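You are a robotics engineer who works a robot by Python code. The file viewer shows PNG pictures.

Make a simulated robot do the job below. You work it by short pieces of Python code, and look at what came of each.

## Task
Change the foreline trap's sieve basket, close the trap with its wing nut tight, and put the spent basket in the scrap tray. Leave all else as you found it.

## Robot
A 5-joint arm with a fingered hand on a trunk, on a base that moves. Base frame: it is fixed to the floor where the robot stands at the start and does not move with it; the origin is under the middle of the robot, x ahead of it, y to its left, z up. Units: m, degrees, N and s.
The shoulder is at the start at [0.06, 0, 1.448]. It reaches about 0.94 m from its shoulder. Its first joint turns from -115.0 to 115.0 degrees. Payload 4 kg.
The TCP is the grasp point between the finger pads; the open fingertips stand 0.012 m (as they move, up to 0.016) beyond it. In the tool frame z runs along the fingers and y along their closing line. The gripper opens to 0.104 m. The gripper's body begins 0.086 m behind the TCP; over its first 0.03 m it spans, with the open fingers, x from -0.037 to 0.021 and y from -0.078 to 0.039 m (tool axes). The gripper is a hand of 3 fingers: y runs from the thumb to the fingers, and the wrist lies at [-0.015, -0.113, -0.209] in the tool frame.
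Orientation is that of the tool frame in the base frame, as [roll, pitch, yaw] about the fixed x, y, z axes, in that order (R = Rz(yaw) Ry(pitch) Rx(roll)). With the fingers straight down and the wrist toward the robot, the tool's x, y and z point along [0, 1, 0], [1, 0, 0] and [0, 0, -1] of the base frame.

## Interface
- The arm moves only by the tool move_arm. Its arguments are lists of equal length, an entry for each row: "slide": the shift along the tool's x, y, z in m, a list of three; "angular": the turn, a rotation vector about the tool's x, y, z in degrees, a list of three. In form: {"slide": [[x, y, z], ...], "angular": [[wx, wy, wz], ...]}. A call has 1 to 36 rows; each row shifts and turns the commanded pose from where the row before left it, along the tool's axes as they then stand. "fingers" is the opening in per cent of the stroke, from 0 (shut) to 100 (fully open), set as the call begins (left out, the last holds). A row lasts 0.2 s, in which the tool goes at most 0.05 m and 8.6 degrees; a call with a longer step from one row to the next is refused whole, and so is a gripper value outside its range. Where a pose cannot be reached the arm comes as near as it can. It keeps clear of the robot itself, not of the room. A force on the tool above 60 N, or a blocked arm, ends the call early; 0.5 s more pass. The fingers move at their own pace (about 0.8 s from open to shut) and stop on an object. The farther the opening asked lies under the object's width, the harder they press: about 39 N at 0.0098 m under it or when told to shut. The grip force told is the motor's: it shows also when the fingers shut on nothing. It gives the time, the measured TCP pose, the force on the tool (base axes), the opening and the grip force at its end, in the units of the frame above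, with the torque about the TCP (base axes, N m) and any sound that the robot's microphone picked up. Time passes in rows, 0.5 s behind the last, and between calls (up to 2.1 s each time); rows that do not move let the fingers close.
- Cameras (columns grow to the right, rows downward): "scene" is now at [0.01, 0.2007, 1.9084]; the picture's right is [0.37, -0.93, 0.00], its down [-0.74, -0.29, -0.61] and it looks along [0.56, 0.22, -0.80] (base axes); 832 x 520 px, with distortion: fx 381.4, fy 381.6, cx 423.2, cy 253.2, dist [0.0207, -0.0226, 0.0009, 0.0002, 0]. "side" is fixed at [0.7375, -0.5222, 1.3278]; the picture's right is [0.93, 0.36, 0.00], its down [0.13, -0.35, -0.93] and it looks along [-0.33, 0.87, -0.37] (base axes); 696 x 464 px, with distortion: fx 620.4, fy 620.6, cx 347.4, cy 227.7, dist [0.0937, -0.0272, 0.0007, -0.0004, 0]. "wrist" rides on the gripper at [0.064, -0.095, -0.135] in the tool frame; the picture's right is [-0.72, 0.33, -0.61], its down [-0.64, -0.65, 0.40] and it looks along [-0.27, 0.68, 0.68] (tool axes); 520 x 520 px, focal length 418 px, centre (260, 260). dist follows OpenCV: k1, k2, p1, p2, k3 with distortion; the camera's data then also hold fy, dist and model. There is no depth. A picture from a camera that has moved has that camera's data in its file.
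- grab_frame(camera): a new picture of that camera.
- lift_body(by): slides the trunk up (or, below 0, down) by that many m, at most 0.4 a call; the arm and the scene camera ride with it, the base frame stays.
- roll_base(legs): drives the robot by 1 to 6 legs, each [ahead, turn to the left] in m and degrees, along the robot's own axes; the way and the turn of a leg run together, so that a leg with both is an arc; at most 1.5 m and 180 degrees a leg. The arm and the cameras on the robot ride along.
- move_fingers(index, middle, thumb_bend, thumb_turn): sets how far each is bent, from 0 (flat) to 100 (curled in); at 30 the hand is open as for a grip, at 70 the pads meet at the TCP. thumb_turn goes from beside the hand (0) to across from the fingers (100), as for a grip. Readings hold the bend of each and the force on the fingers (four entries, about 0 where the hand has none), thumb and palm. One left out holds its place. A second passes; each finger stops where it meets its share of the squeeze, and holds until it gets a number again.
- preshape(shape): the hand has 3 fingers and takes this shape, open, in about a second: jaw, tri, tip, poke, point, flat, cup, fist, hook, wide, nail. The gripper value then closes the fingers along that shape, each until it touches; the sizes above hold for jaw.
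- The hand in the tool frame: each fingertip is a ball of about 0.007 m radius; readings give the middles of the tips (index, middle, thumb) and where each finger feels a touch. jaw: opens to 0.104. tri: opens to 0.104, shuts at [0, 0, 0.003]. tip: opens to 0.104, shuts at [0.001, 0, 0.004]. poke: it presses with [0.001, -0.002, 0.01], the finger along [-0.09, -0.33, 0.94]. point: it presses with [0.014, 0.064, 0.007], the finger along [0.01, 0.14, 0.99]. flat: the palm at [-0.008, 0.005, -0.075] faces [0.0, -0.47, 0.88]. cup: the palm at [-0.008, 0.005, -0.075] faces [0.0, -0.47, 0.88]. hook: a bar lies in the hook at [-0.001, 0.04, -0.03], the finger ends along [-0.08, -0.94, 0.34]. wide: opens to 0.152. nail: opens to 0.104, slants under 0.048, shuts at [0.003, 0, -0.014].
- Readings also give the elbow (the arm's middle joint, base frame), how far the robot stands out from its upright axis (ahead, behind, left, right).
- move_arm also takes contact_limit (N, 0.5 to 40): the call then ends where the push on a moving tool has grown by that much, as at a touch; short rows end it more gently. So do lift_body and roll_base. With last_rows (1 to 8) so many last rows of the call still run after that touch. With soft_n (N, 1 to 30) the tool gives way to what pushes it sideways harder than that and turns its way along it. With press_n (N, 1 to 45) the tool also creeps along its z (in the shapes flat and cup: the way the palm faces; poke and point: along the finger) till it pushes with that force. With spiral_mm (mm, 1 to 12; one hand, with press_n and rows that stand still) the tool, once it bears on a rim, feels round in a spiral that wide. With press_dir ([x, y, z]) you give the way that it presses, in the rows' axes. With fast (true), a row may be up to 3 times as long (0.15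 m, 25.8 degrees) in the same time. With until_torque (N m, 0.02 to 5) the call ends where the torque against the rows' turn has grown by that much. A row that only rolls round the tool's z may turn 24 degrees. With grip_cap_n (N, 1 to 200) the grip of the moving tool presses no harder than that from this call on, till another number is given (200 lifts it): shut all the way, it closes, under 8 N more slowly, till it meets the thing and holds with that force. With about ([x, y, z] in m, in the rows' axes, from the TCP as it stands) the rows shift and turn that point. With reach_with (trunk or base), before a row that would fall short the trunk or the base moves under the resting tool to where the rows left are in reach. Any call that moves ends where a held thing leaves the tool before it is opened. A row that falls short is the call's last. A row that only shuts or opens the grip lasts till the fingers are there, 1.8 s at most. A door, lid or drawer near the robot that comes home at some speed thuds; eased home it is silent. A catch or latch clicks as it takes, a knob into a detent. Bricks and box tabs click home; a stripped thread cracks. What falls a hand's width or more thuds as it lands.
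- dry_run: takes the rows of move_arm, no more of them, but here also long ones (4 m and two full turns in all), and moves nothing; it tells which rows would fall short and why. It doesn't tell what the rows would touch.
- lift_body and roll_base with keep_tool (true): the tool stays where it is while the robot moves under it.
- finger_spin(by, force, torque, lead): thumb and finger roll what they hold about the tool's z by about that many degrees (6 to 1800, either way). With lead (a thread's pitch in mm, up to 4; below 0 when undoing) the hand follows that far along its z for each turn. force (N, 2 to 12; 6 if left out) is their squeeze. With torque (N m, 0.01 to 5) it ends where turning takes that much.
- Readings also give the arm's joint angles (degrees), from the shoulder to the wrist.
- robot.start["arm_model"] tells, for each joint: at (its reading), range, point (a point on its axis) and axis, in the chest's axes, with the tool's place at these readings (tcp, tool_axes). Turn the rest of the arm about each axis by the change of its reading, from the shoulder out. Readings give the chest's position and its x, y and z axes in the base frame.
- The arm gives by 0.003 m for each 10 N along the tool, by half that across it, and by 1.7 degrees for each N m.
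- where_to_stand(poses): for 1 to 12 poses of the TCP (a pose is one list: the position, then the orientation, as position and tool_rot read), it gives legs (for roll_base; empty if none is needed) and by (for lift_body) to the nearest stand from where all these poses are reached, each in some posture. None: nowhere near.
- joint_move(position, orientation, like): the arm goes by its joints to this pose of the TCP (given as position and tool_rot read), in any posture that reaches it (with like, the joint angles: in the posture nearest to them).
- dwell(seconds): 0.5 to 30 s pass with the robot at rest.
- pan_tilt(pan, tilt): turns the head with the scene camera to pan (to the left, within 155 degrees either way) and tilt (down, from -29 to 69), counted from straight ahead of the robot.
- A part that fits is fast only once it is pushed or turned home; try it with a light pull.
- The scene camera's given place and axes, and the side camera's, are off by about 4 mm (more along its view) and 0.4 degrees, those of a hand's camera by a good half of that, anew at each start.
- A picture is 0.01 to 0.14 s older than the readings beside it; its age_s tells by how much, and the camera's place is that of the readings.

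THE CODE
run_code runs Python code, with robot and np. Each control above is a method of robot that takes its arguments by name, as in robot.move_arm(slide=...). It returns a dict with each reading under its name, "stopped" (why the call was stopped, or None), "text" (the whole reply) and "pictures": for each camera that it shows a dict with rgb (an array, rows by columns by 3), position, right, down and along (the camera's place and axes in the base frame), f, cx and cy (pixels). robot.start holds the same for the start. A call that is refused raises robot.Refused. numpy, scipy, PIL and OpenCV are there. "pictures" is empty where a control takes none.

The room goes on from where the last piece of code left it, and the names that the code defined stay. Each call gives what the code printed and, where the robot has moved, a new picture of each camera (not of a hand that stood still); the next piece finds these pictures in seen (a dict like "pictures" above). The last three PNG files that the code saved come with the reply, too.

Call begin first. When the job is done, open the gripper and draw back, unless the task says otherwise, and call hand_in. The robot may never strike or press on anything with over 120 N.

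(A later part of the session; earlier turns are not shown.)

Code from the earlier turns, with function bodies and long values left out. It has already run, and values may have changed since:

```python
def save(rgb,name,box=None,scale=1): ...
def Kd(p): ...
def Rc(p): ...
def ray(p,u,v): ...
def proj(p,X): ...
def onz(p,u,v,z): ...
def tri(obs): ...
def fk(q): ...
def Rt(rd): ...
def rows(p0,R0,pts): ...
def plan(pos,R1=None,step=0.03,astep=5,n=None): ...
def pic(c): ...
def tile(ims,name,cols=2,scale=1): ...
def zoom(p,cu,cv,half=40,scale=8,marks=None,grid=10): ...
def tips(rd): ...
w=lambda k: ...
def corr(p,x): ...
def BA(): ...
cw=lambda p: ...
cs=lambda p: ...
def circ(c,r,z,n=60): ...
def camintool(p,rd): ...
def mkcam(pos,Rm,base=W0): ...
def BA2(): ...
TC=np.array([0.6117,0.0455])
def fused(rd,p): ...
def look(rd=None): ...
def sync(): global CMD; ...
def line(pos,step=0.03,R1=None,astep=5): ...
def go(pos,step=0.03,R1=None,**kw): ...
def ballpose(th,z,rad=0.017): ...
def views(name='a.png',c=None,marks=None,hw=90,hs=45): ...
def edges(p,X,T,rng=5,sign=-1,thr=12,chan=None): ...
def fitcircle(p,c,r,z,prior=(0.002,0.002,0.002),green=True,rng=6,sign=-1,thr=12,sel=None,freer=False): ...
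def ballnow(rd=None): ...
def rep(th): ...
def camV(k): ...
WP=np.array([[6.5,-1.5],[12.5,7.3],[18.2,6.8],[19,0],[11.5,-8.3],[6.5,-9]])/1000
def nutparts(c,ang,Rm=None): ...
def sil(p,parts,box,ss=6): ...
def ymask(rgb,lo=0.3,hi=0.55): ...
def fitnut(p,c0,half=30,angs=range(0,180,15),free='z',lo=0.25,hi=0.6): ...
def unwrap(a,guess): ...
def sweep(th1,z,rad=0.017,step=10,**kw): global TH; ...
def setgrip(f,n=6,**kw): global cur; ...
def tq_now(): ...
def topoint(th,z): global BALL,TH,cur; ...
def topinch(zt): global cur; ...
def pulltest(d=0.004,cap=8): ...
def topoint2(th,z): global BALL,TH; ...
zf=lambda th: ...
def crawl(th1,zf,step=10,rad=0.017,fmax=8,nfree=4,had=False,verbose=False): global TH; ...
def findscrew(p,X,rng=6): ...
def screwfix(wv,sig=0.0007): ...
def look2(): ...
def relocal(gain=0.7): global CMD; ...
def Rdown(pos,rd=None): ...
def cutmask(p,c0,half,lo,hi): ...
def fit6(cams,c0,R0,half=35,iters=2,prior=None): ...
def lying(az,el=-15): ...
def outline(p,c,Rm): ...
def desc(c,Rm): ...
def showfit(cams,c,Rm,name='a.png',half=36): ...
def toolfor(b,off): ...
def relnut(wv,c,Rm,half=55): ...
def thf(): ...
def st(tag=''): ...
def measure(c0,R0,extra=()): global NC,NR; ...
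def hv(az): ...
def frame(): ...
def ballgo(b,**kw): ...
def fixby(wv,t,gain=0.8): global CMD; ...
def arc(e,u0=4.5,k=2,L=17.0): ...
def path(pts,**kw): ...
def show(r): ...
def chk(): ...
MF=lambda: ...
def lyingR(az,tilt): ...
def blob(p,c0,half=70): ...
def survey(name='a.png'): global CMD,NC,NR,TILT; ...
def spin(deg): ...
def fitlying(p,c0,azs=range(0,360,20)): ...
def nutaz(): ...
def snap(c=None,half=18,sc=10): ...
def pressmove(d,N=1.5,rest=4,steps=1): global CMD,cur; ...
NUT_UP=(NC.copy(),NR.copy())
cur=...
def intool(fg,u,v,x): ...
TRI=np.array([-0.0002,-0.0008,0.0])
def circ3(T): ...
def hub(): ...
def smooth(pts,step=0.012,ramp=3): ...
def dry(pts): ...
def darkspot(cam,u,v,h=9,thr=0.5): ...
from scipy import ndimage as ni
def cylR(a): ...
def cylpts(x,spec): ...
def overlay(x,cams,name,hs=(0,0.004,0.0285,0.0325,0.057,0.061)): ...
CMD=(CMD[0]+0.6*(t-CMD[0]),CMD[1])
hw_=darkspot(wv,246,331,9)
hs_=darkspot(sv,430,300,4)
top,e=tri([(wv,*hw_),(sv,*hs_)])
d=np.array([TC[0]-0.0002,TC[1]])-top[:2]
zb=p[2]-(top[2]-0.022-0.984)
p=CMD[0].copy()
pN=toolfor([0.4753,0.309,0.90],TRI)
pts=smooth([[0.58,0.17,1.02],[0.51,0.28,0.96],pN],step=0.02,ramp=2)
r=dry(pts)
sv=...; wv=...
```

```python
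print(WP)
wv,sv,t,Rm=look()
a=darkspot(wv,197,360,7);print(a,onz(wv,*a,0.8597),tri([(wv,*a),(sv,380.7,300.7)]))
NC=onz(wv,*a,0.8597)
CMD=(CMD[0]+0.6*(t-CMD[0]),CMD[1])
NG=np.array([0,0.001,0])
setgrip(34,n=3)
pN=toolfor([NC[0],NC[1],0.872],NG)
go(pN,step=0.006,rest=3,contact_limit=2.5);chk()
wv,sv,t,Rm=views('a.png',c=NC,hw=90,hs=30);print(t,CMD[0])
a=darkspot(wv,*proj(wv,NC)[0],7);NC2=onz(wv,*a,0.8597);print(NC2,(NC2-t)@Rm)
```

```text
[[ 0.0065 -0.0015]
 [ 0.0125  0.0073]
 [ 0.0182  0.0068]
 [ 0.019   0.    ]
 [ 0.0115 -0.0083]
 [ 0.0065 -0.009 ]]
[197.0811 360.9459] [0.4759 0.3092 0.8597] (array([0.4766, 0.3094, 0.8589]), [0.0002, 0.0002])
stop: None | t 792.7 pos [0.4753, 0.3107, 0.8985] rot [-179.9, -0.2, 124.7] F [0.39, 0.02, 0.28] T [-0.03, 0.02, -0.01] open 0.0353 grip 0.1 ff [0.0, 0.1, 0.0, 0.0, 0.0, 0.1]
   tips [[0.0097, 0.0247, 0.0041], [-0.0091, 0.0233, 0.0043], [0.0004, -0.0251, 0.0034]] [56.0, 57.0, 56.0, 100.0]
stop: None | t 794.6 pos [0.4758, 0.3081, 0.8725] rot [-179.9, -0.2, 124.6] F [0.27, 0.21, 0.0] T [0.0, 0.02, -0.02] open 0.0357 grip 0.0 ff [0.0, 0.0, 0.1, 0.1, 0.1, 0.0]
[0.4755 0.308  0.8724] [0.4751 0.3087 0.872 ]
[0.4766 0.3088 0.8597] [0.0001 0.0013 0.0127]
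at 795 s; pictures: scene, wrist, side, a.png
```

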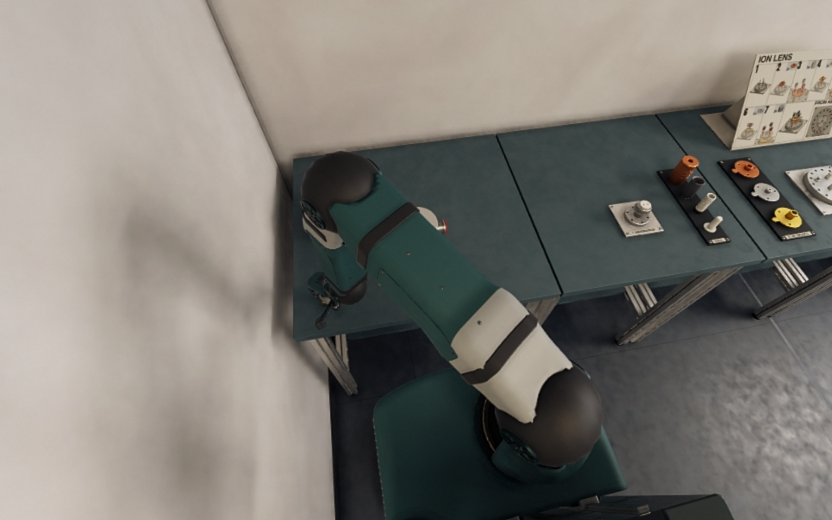

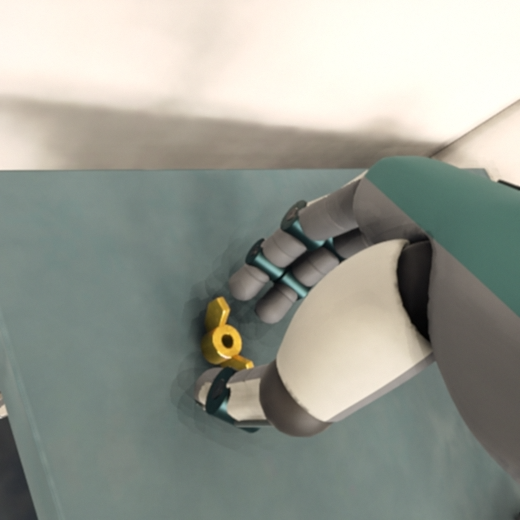

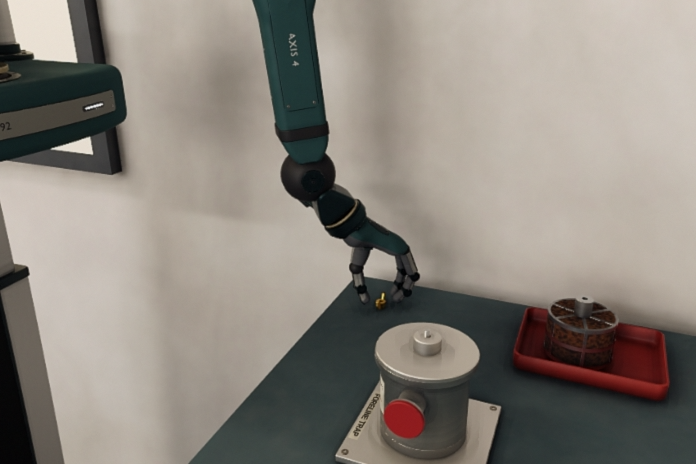

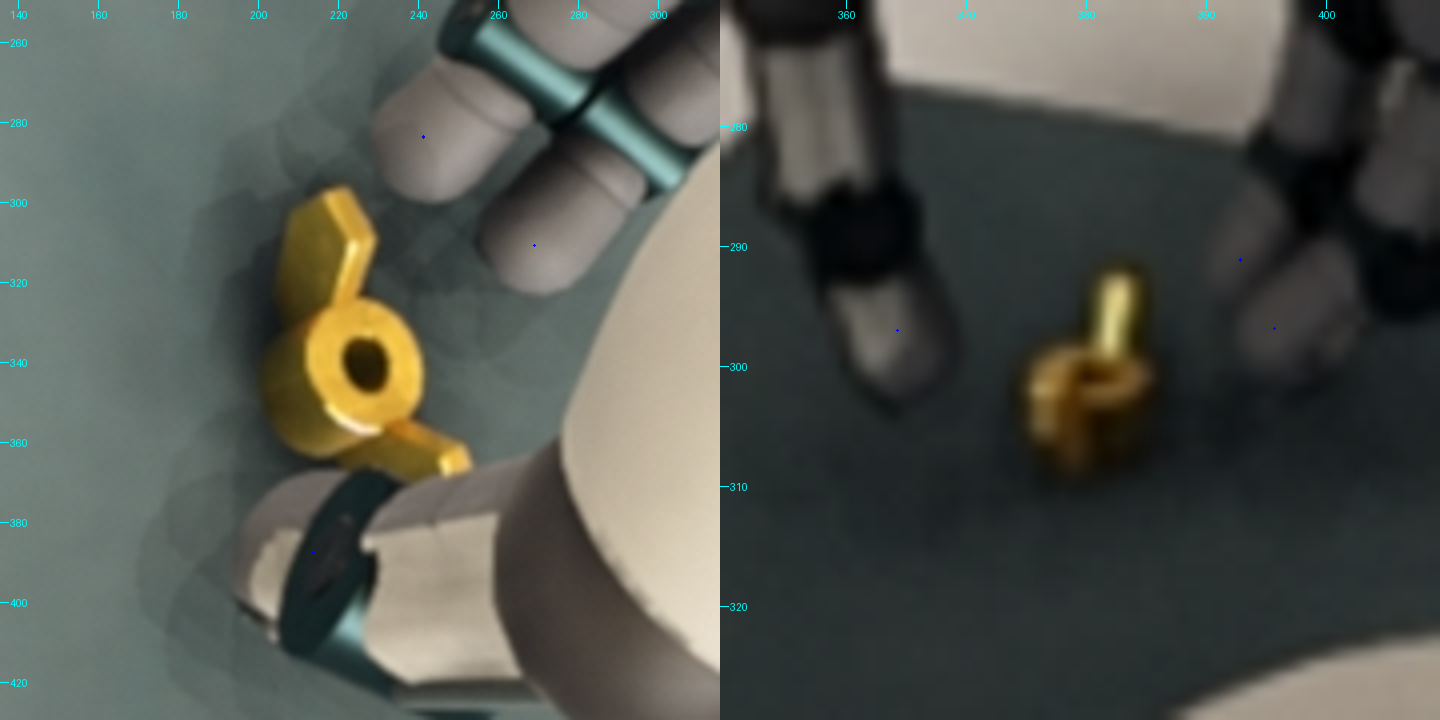

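```python
p=CMD[0].copy();go([p[0],p[1],0.865],step=0.004,rest=3,contact_limit=2.5);chk()
for i in range(8):
    p=CMD[0].copy();go(p+[0,0,-0.001],rest=3,quiet=True)
    print(CMD[0],cur['position'],MF(),cur['finger forces'],cur.get('touch'))
    if max(cur['finger forces'])>0.4 or MF()[2]>0.7: break
ZB=CMD[0][2]
wv,sv,t,Rm=views('a.png',c=NC,hw=90,hs=30);print(t,CMD[0])
```

```text
stop: None | t 795.8 pos [0.4752, 0.3087, 0.8648] rot [-179.9, -0.2, 124.6] F [0.41, 0.24, -0.06] T [-0.01, 0.0, 0.02] open 0.0357 grip 0.1 ff [0.1, 0.0, 0.1, 0.0, 0.0, 0.0]
[0.4751 0.3087 0.864 ] [0.4752, 0.3085, 0.8638] [ 0.45 -0.01 -0.3 ] [0.0, 0.1, 0.0, 0.1, 0.0, 0.0] None
[0.4751 0.3087 0.863 ] [0.4761, 0.3088, 0.864] [-0.22 -0.08  0.05] [0.0, 0.1, 0.0, 0.0, 0.0, 0.0] None
[0.4751 0.3087 0.862 ] [0.4743, 0.3091, 0.8625] [-0.14  0.03 -0.4 ] [0.0, 0.0, 0.1, 0.0, 0.1, 0.0] None
[0.4751 0.3087 0.861 ] [0.4744, 0.309, 0.8624] [ 0.18 -0.14  0.27] [0.0, 0.0, 0.0, 0.0, 0.1, 0.0] None
[0.4751 0.3087 0.86  ] [0.4744, 0.3089, 0.8622] [-0.15  0.19  2.77] [1.2, 0.2, 0.1, 0.1, 1.5, 0.0] [[0.0119, 0.0265, 0.0117], None, [0.0044, -0.0299, 0.0121]]
[0.4748 0.3087 0.8617] [0.4751 0.3087 0.86  ]
at 800 s; pictures: scene, wrist, side, a.png
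```

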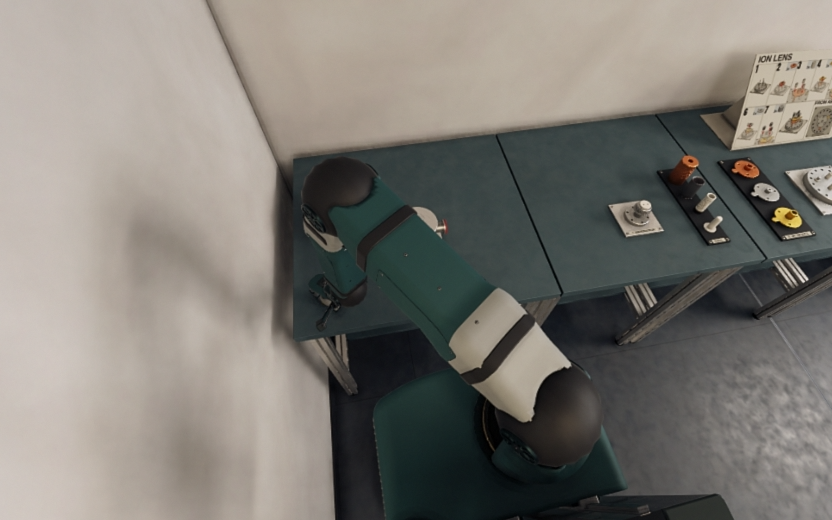

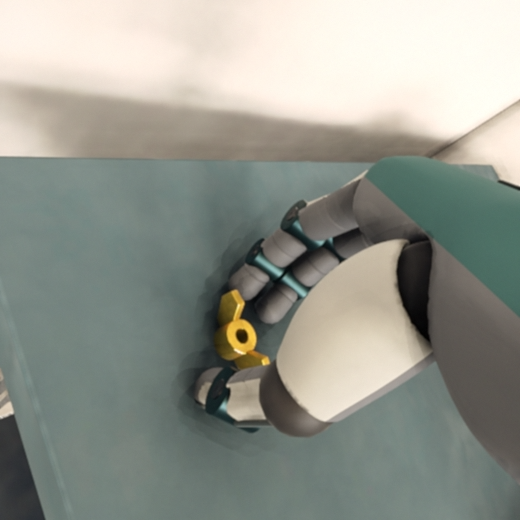

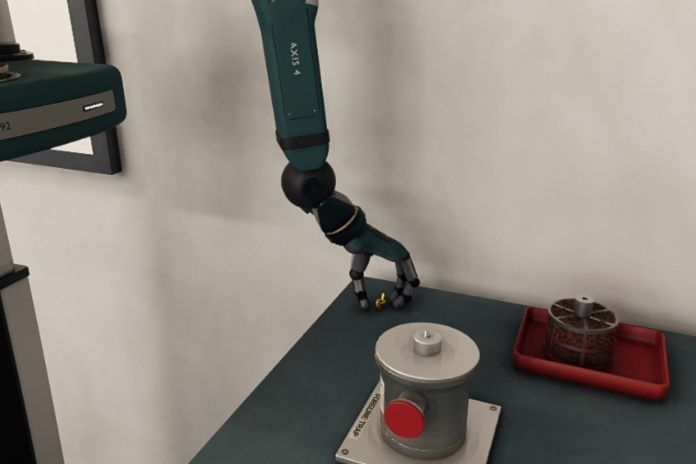

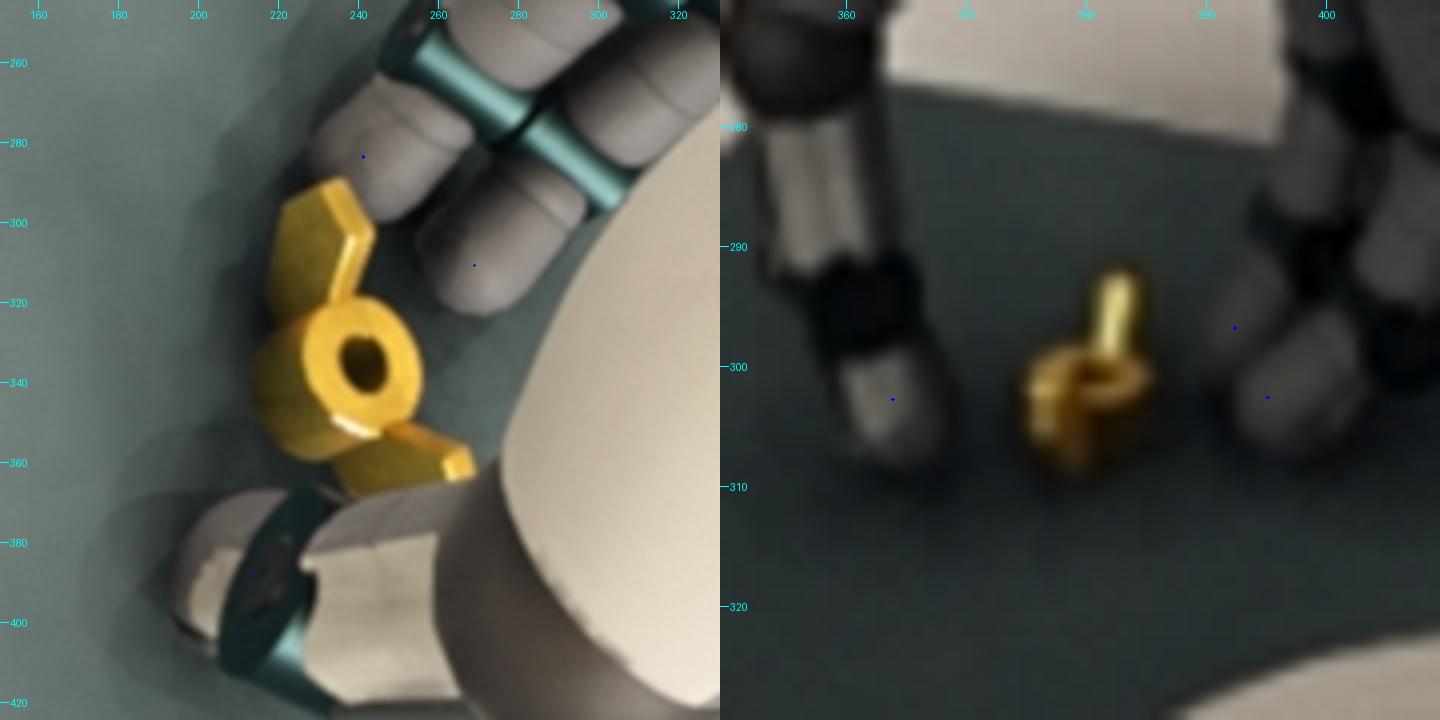

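```python
p=CMD[0].copy();go([p[0],p[1],0.8613],rest=2)
ims=[]
for f in (28,24,20,16):
    setgrip(f,n=3,grip_cap_n=7)
    w=pic('wrist');ims.append(zoom(w,242,332,half=70,scale=4,grid=20))
tile(ims,'a.png',4)
```

```text
stop: None | t 801.0 pos [0.4745, 0.3092, 0.8628] rot [-179.9, -0.2, 124.6] F [0.33, 0.29, 1.38] T [-0.06, 0.02, -0.01] open 0.0343 grip 0.1 ff [0.0, 0.0, 0.1, 0.1, 1.9, 0.0]
    ['touch: [-, -, [0.004, -0.0301, 0.0121]]']
stop: None | t 802.0 pos [0.4745, 0.3091, 0.8624] rot [180.0, -0.2, 124.6] F [0.01, -0.13, 1.06] T [0.04, 0.0, -0.03] open 0.029 grip 0.0 ff [0.7, 0.0, 0.0, 0.1, 0.1, 0.0]
    ['touch: [[0.0104, 0.0212, 0.0127], -, -]']
   tips [[0.0085, 0.0207, 0.0044], [-0.0091, 0.021, 0.0036], [0.0002, -0.0222, 0.0031]] [59.0, 59.0, 59.0, 100.0]
stop: stopped in row 2: the held thing left the tool; the commanded pose is now the measured one | t 803.1 pos [0.4744, 0.3091, 0.8625] rot [180.0, -0.2, 124.6] F [-0.35, -0.13, 0.18] T [0.03, -0.02, -0.01] open 0.0241 grip 0.0 ff [0.7, 0.2, 0.0, 0.1, 0.1, 0.0]
    ['touch: [[0.009, 0.0203, 0.0119], -, -]', 'stopped in row 2: the held thing left the tool; the commanded pose is now the measured one']
   tips [[0.0086, 0.0187, 0.0037], [-0.0086, 0.0194, 0.0047], [0.0, -0.0197, 0.0025]] [61.0, 61.0, 61.0, 100.0]
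stop: stopped in row 2: the held thing left the tool; the commanded pose is now the measured one | t 804.1 pos [0.4746, 0.3092, 0.8625] rot [-179.9, -0.2, 124.6] F [0.1, -0.18, 0.97] T [-0.01, 0.0, 0.02] open 0.0188 grip 0.1 ff [0.1, 0.0, 0.1, 0.0, 1.3, 0.0]
    ['touch: [-, -, [0.0042, -0.0194, 0.0111]]', 'stopped in row 2: the held thing left the tool; the commanded pose is now the measured one']
   tips [[0.0091, 0.0168, 0.0038], [-0.0088, 0.0171, 0.0042], [-0.0001, -0.0165, 0.0025]] [62.0, 62.0, 63.0, 100.0]
stop: stopped in row 2: the held thing left the tool; the commanded pose is now the measured one | t 805.1 pos [0.4746, 0.3093, 0.8627] rot [-179.9, -0.2, 124.6] F [0.18, 0.27, 0.49] T [-0.02, 0.0, -0.02] open 0.0155 grip 0.0 ff [0.0, 0.0, 0.0, 0.0, 0.9, 0.1]
    ['touch: [-, -, [0.0031, -0.0197, 0.0123]]', 'stopped in row 2: the held thing left the tool; the commanded pose is now the measured one']
   tips [[0.0088, 0.0162, 0.0034], [-0.0089, 0.0154, 0.0038], [-0.0007, -0.0157, 0.0029]] [63.0, 64.0, 64.0, 100.0]
at 805 s; pictures: scene, wrist, side
```

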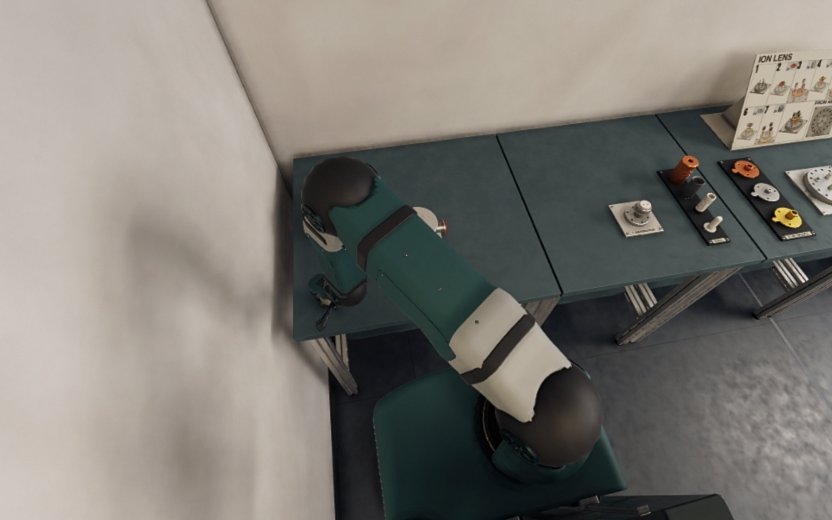

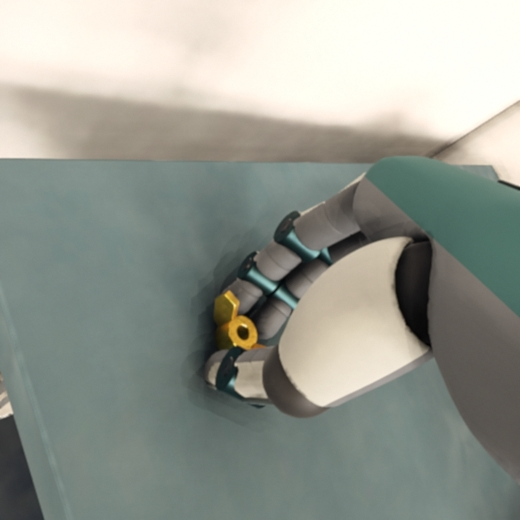

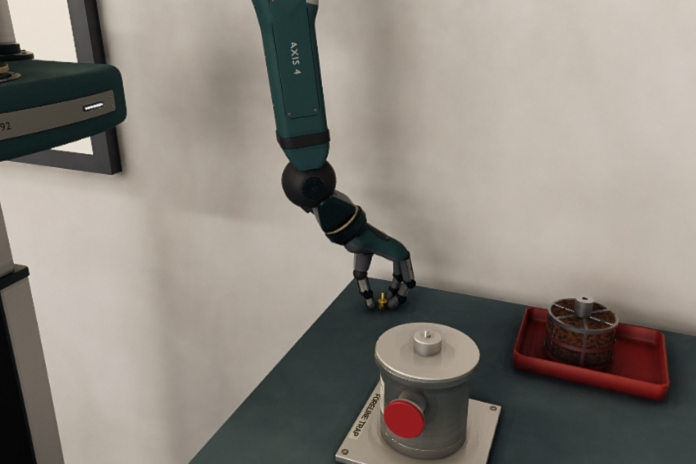

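```python
sync();print(CMD[0])
tile(ims,'b.png',2)
wv,sv,t,Rm=views('a.png',c=NC,hw=60,hs=24);print(t,CMD[0])
a=darkspot(wv,243,333,6);NC2=onz(wv,*a,0.8597);print(a,NC2,(NC2-t)@Rm)
print(fitnut(sv,NC2,free='rz'))
```

```text
[0.4751 0.3092 0.863 ]
[0.4751 0.3092 0.863 ] [0.4751 0.3092 0.863 ]
[242.4623 332.5094] [0.4783 0.3104 0.8597] [-0.0008  0.0033  0.0033]
(np.float64(102.9), array([0.4782, 0.3104, 0.8606]), np.float64(10.4))
at 805 s; pictures: b.png, a.png
```

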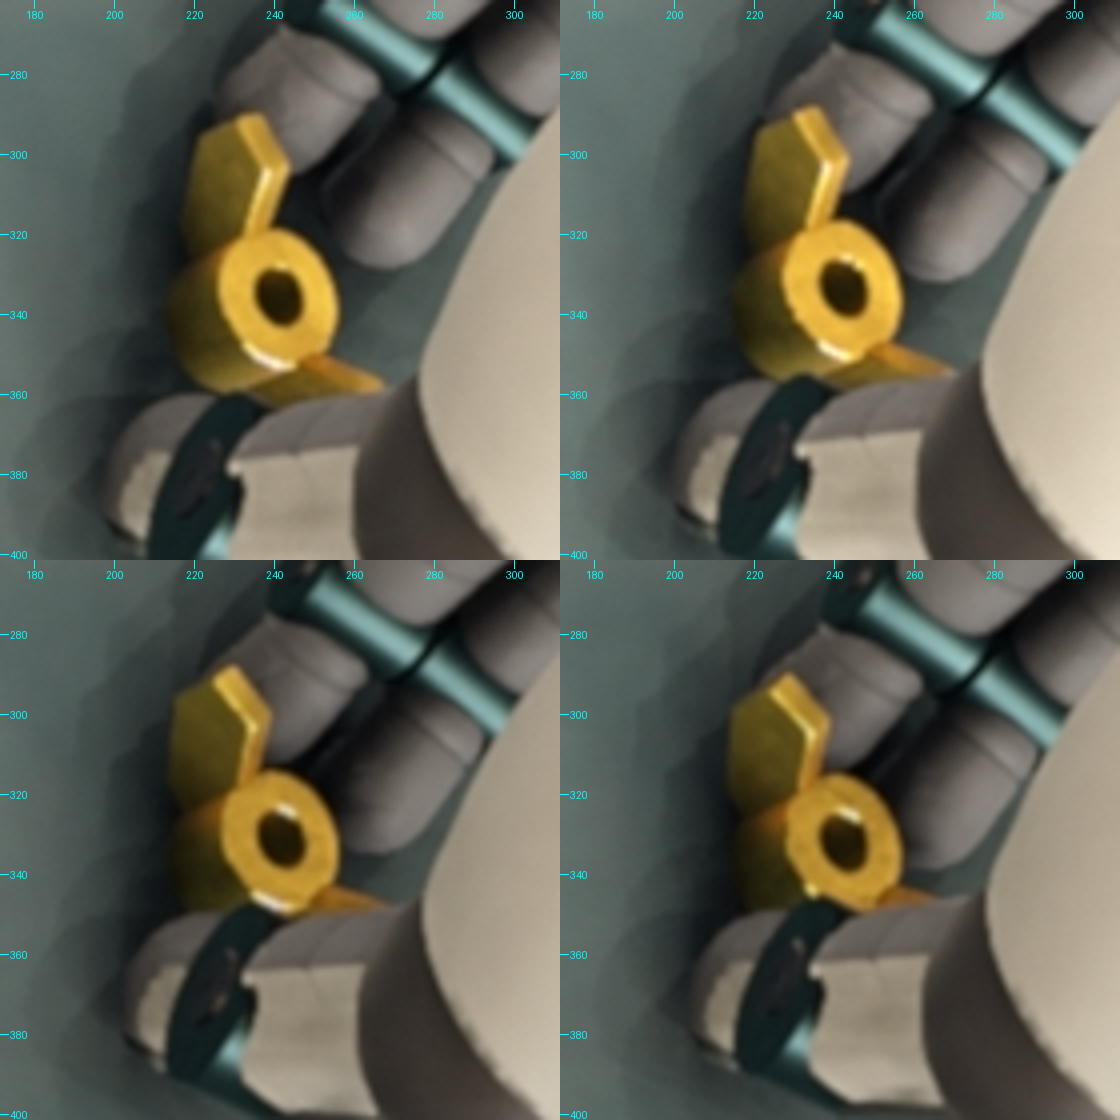

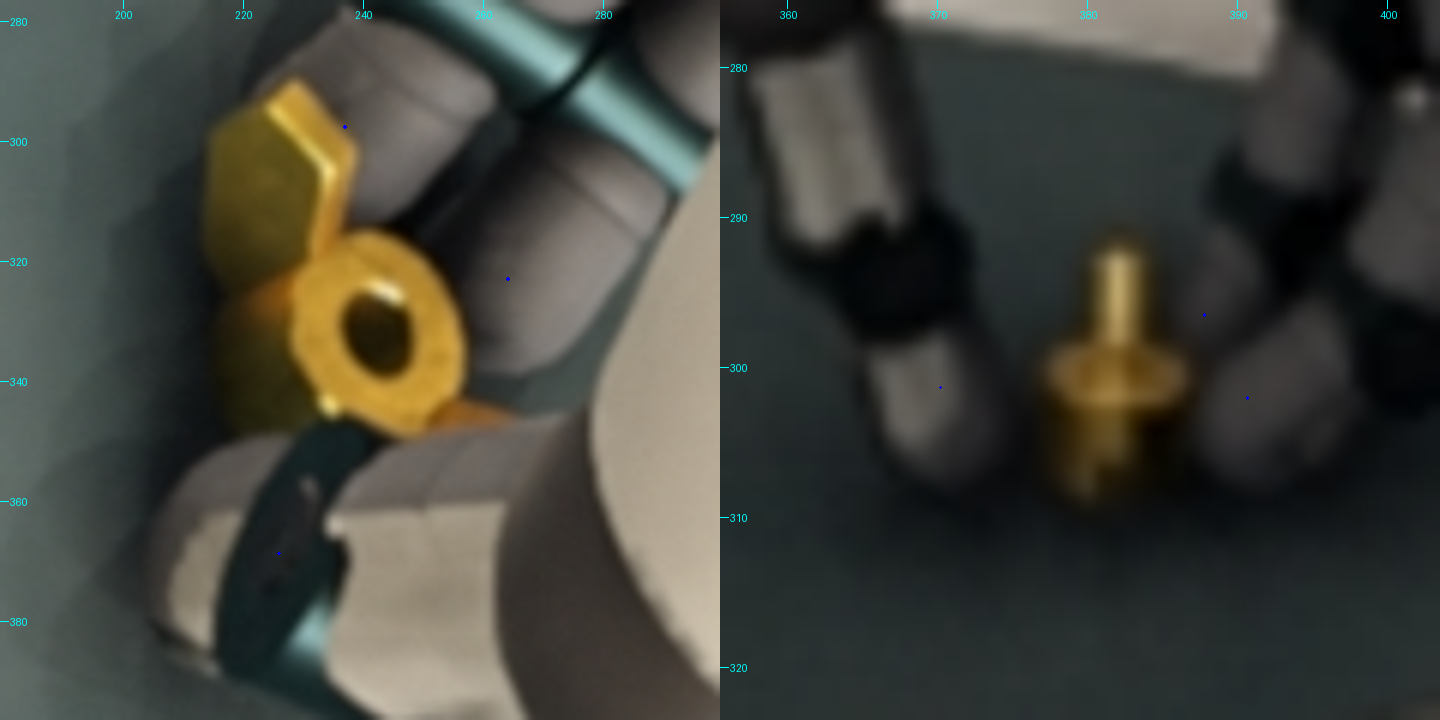

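```python
p=CMD[0].copy();go(p+[0,0,0.0003],rest=2)
setgrip(0,n=8,grip_cap_n=7)
if cur['stopped']: sync()
print(hub())
wv,sv,t,Rm=views('a.png',c=NC,hw=60,hs=24);print(t,CMD[0])
a=darkspot(wv,241,335,6);NC2=onz(wv,*a,0.8597);print(a,NC2,(NC2-t)@Rm)
print(fitnut(sv,NC2,free='rz'))
```

```text
stop: None | t 806.0 pos [0.4744, 0.3092, 0.8625] rot [180.0, -0.2, 124.6] F [0.29, -0.21, 1.31] T [-0.01, -0.02, 0.01] open 0.0172 grip 0.0 ff [1.4, 0.0, 0.0, 0.1, 0.0, 0.0]
    ['touch: [[0.0067, 0.0164, 0.0114], -, -]']
stop: None | t 807.8 pos [0.4746, 0.309, 0.8628] rot [180.0, -0.2, 124.6] F [0.58, 0.33, 2.37] T [0.05, -0.01, 0.02] open 0.0054 grip 6.4 ff [5.9, 2.9, 0.0, 0.0, 7.2, 0.1]
    ['touch: [[0.0067, 0.0072, 0.0073], [-0.0068, 0.0027, 0.0037], [0.0015, -0.0082, 0.0028]]']
   tips [[0.0095, 0.0089, 0.0047], [-0.0089, 0.0082, 0.0038], [-0.0007, -0.0138, 0.0024]] [68.0, 69.0, 67.0, 100.0]
(array([ 0.0007, -0.0008]), np.float64(0.0131))
[0.4751 0.3089 0.8631] [0.4751 0.3092 0.8633]
[241.225  337.4375] [0.4767 0.3085 0.8597] [-0.0013  0.001   0.0034]
(np.float64(109.1), array([0.4765, 0.3084, 0.8601]), np.float64(14.2))
at 808 s; pictures: scene, wrist, side, a.png
```

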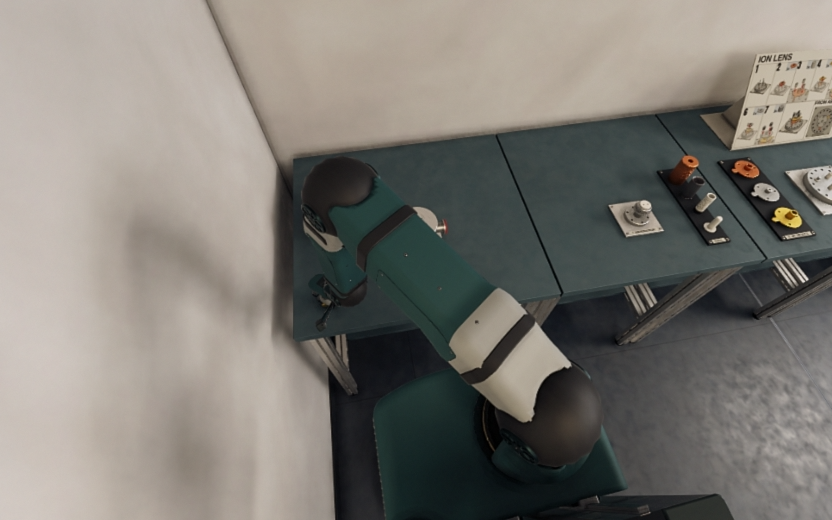

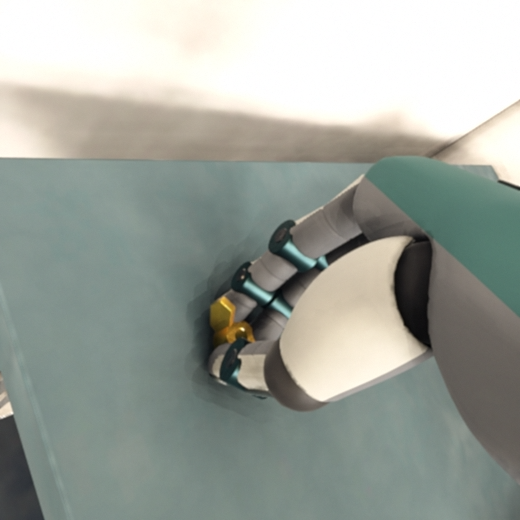

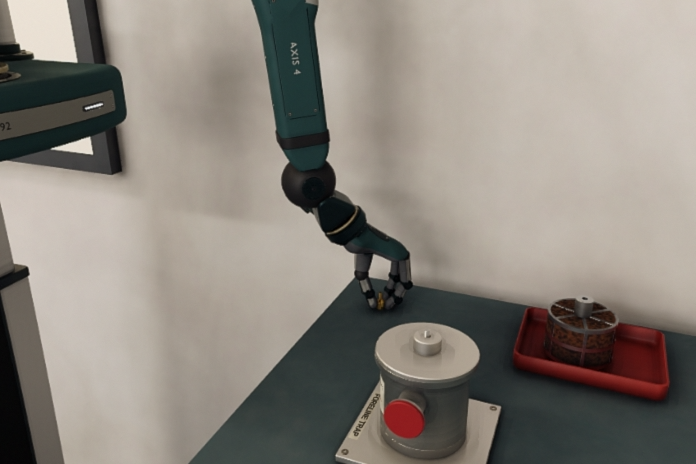

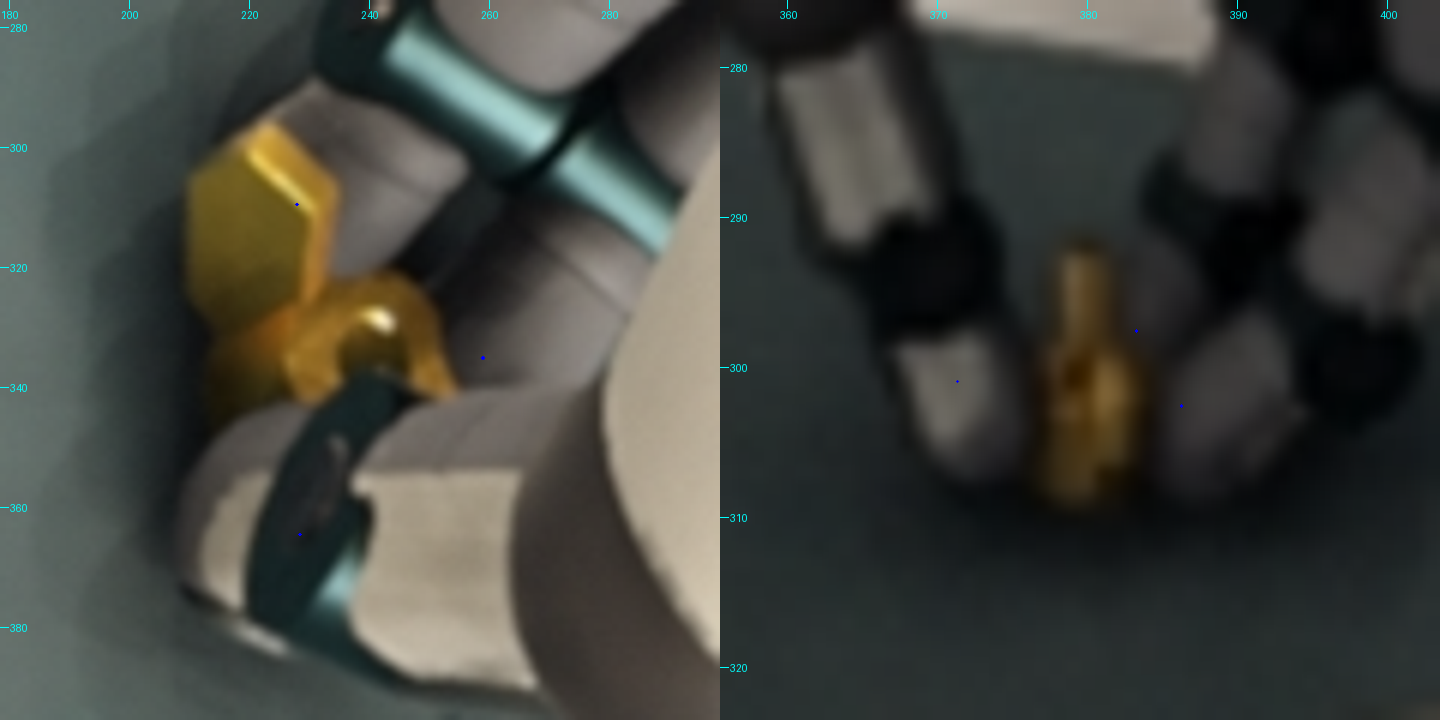

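```python
pG=CMD[0].copy();ims=[zoom(pic('wrist'),235,330,half=45,scale=6,grid=20)]
go(pG+[0,0,0.005],step=0.002,rest=4);print(hub(),cur['fingertips'])
ims.append(zoom(pic('wrist'),235,330,half=45,scale=6,grid=20))
if not cur['stopped']:
    p=CMD[0].copy()
    path([p+[0.006*np.sin(k*np.pi/2),0.006*np.cos(k*np.pi/2)-0.006,0] for k in range(1,17)],rest=4);print(hub(),cur['fingertips'])
    ims.append(zoom(pic('wrist'),235,330,half=45,scale=6,grid=20))
    cur=robot.dwell(seconds=6);show(cur);print(hub(),cur['fingertips'])
    ims.append(zoom(pic('wrist'),235,330,half=45,scale=6,grid=20))
tile(ims,'b.png',2)
wv,sv,t,Rm=views('a.png',c=NC,hw=60,hs=24)
```

```text
stop: None | t 809.2 pos [0.4749, 0.3078, 0.8672] rot [-179.9, -0.2, 124.6] F [-0.25, -0.09, -0.48] T [0.01, 0.0, 0.03] open 0.006 grip 4.7 ff [3.9, 1.8, 0.1, 0.1, 5.5, 0.0]
    ['touch: [[0.0075, 0.0045, 0.0036], [-0.0056, 0.0041, 0.0033], [0.0016, -0.0071, 0.0027]]']
(array([0.0007, 0.0001]), np.float64(0.0125)) [[0.0095, 0.0089, 0.0047], [-0.0085, 0.0085, 0.0032], [-0.0002, -0.0124, 0.0026]]
stop: None | t 813.3 pos [0.4756, 0.3083, 0.8665] rot [-179.8, 0.0, 124.9] F [-0.08, -0.01, -0.53] T [0.02, 0.01, 0.0] open 0.006 grip 4.3 ff [4.0, 1.9, 0.1, 0.0, 5.5, 0.0]
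    ['touch: [[0.0077, 0.005, 0.0039], [-0.0066, 0.0039, 0.0035], [0.0005, -0.007, 0.0032]]']
(array([0.0007, 0.0001]), np.float64(0.0125)) [[0.0095, 0.0089, 0.0047], [-0.0085, 0.0085, 0.0032], [-0.0002, -0.0124, 0.0026]]
stop: None | t 819.3 pos [0.4756, 0.3083, 0.8665] rot [-179.8, 0.0, 124.9] F [-0.08, 0.16, -0.22] T [-0.03, 0.0, 0.01] open 0.006 grip 4.6 ff [4.1, 1.8, 0.0, 0.1, 5.5, 0.0]
    ['touch: [[0.008, 0.0052, 0.0043], [-0.0058, 0.0033, 0.0041], [0.0008, -0.0069, 0.0032]]']
(array([0.0007, 0.0001]), np.float64(0.0125)) [[0.0095, 0.0089, 0.0047], [-0.0085, 0.0085, 0.0032], [-0.0002, -0.0124, 0.0026]]
at 819 s; pictures: scene, wrist, side, b.png, a.png
```

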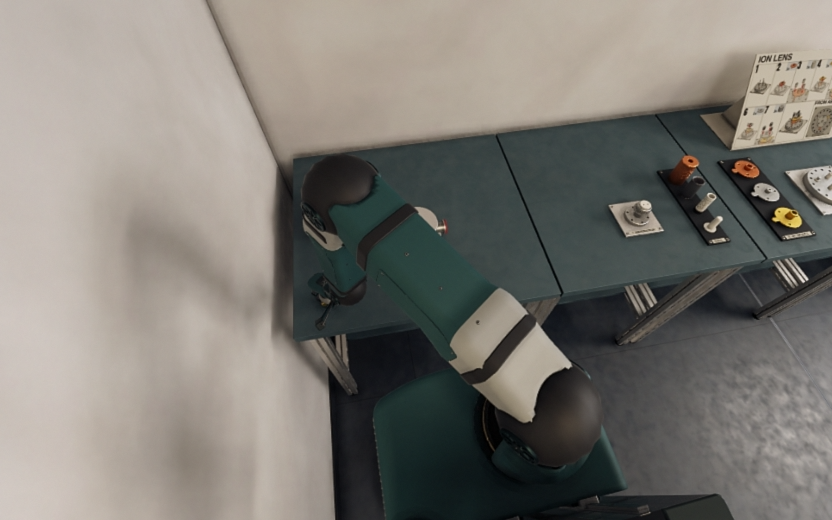

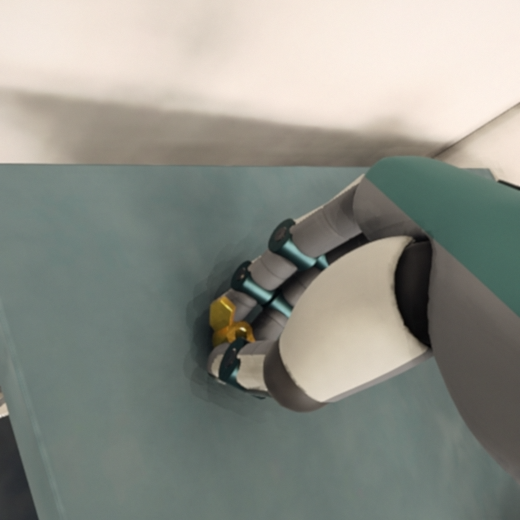

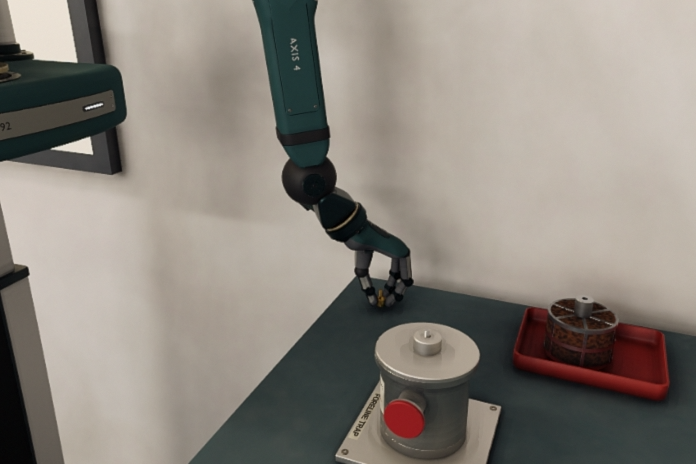

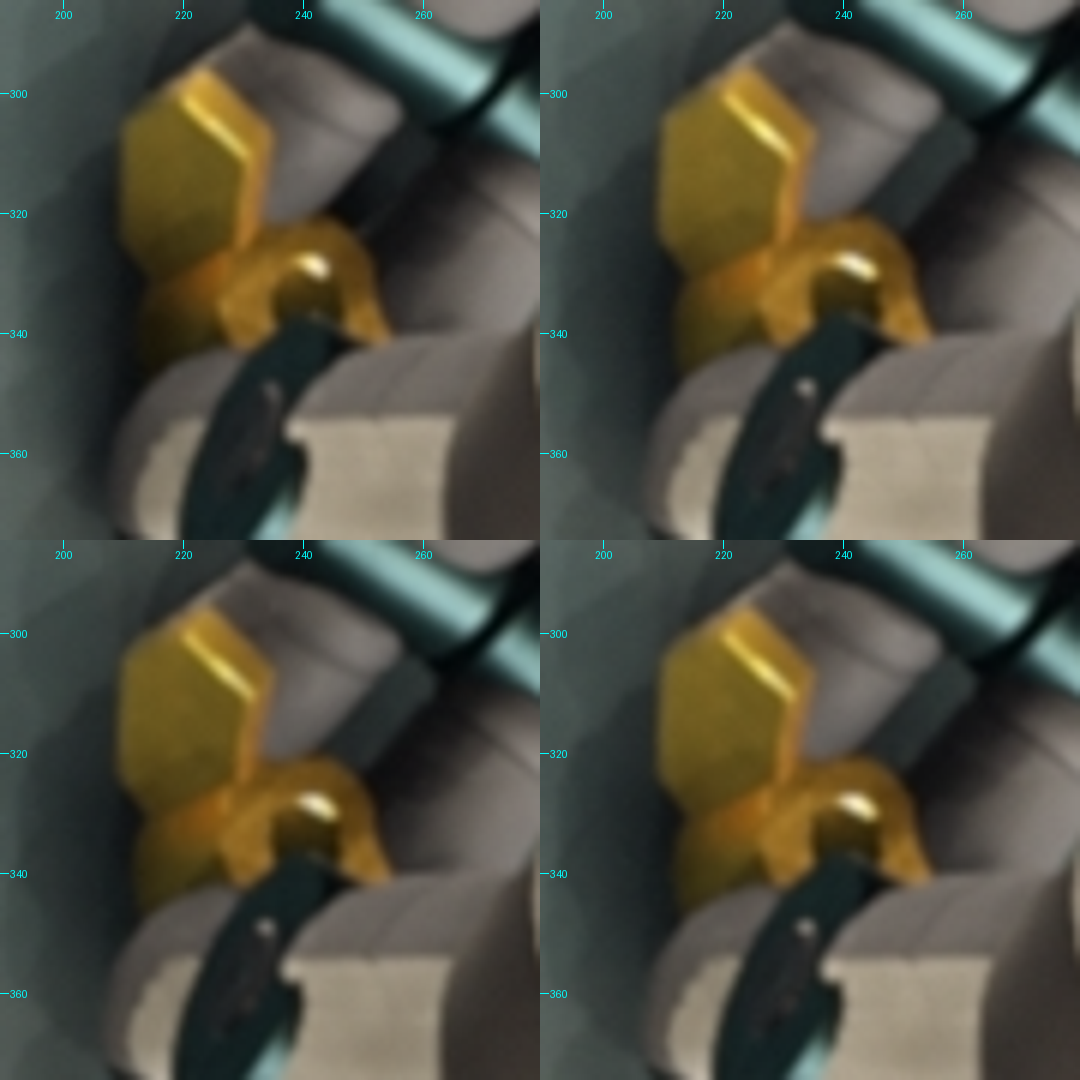

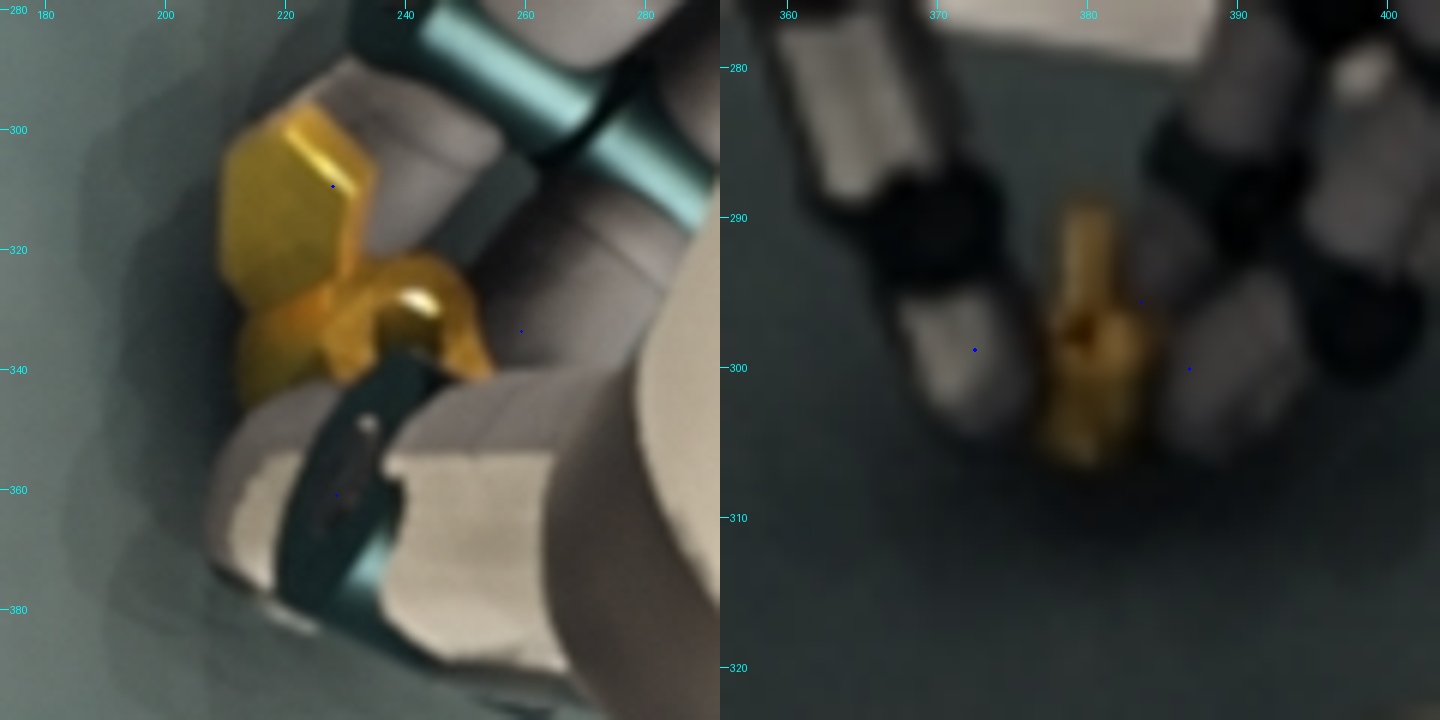

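```python
w_ref=pic('wrist')
def nutshift(w,w0=None):
    w0=w_ref if w0 is None else w0
    A=ymask(np.asarray(w0['rgb'])[285:355,195:270],0.25,0.6);B=ymask(np.asarray(w['rgb'])[285:355,195:270],0.25,0.6)
    f=lambda M:(M.sum(),np.array(ni.center_of_mass(M))[::-1])
    a,b=f(A),f(B);return round(b[0]/a[0],3),(b[1]-a[1]).round(2)
pts=smooth([[0.49,0.27,0.872],[0.53,0.17,0.872]],step=0.012)
pts2=[[0.53,0.17,0.872],[0.535,0.165,0.93],[0.55,0.15,1.008],[0.611,0.046,1.008]]
r=dry(pts+pts2)
if 'every row' in r['text']:
    path(pts,rest=3);chk();print(nutshift(pic('wrist')),cur['fingertips'])
    tile([zoom(w_ref,235,330,half=45,scale=6,grid=20),zoom(pic('wrist'),235,330,half=45,scale=6,grid=20)],'b.png')
```

```text
every row is in reach
fingertips at the last pose, as now bent (base frame): [[0.62, 0.055, 1.003], [0.621, 0.037, 1.003], [0.599, 0.045, 1.004]]
stop: None | t 823.2 pos [0.5313, 0.1687, 0.8713] rot [-179.9, 0.0, 108.0] F [0.02, -0.13, -0.49] T [-0.01, 0.02, 0.0] open 0.006 grip 5.4 ff [4.1, 1.7, 0.0, 0.0, 5.4, 0.1]
    ['touch: [[0.0081, 0.0053, 0.0034], [-0.006, 0.0033, 0.0038], [0.0009, -0.0079, 0.0026]]']
(np.float64(1.006), array([0.05, 0.1 ])) [[0.0095, 0.0089, 0.0047], [-0.0085, 0.0085, 0.0032], [-0.0002, -0.0124, 0.0026]]
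at 823 s; pictures: scene, wrist, side, b.png
```

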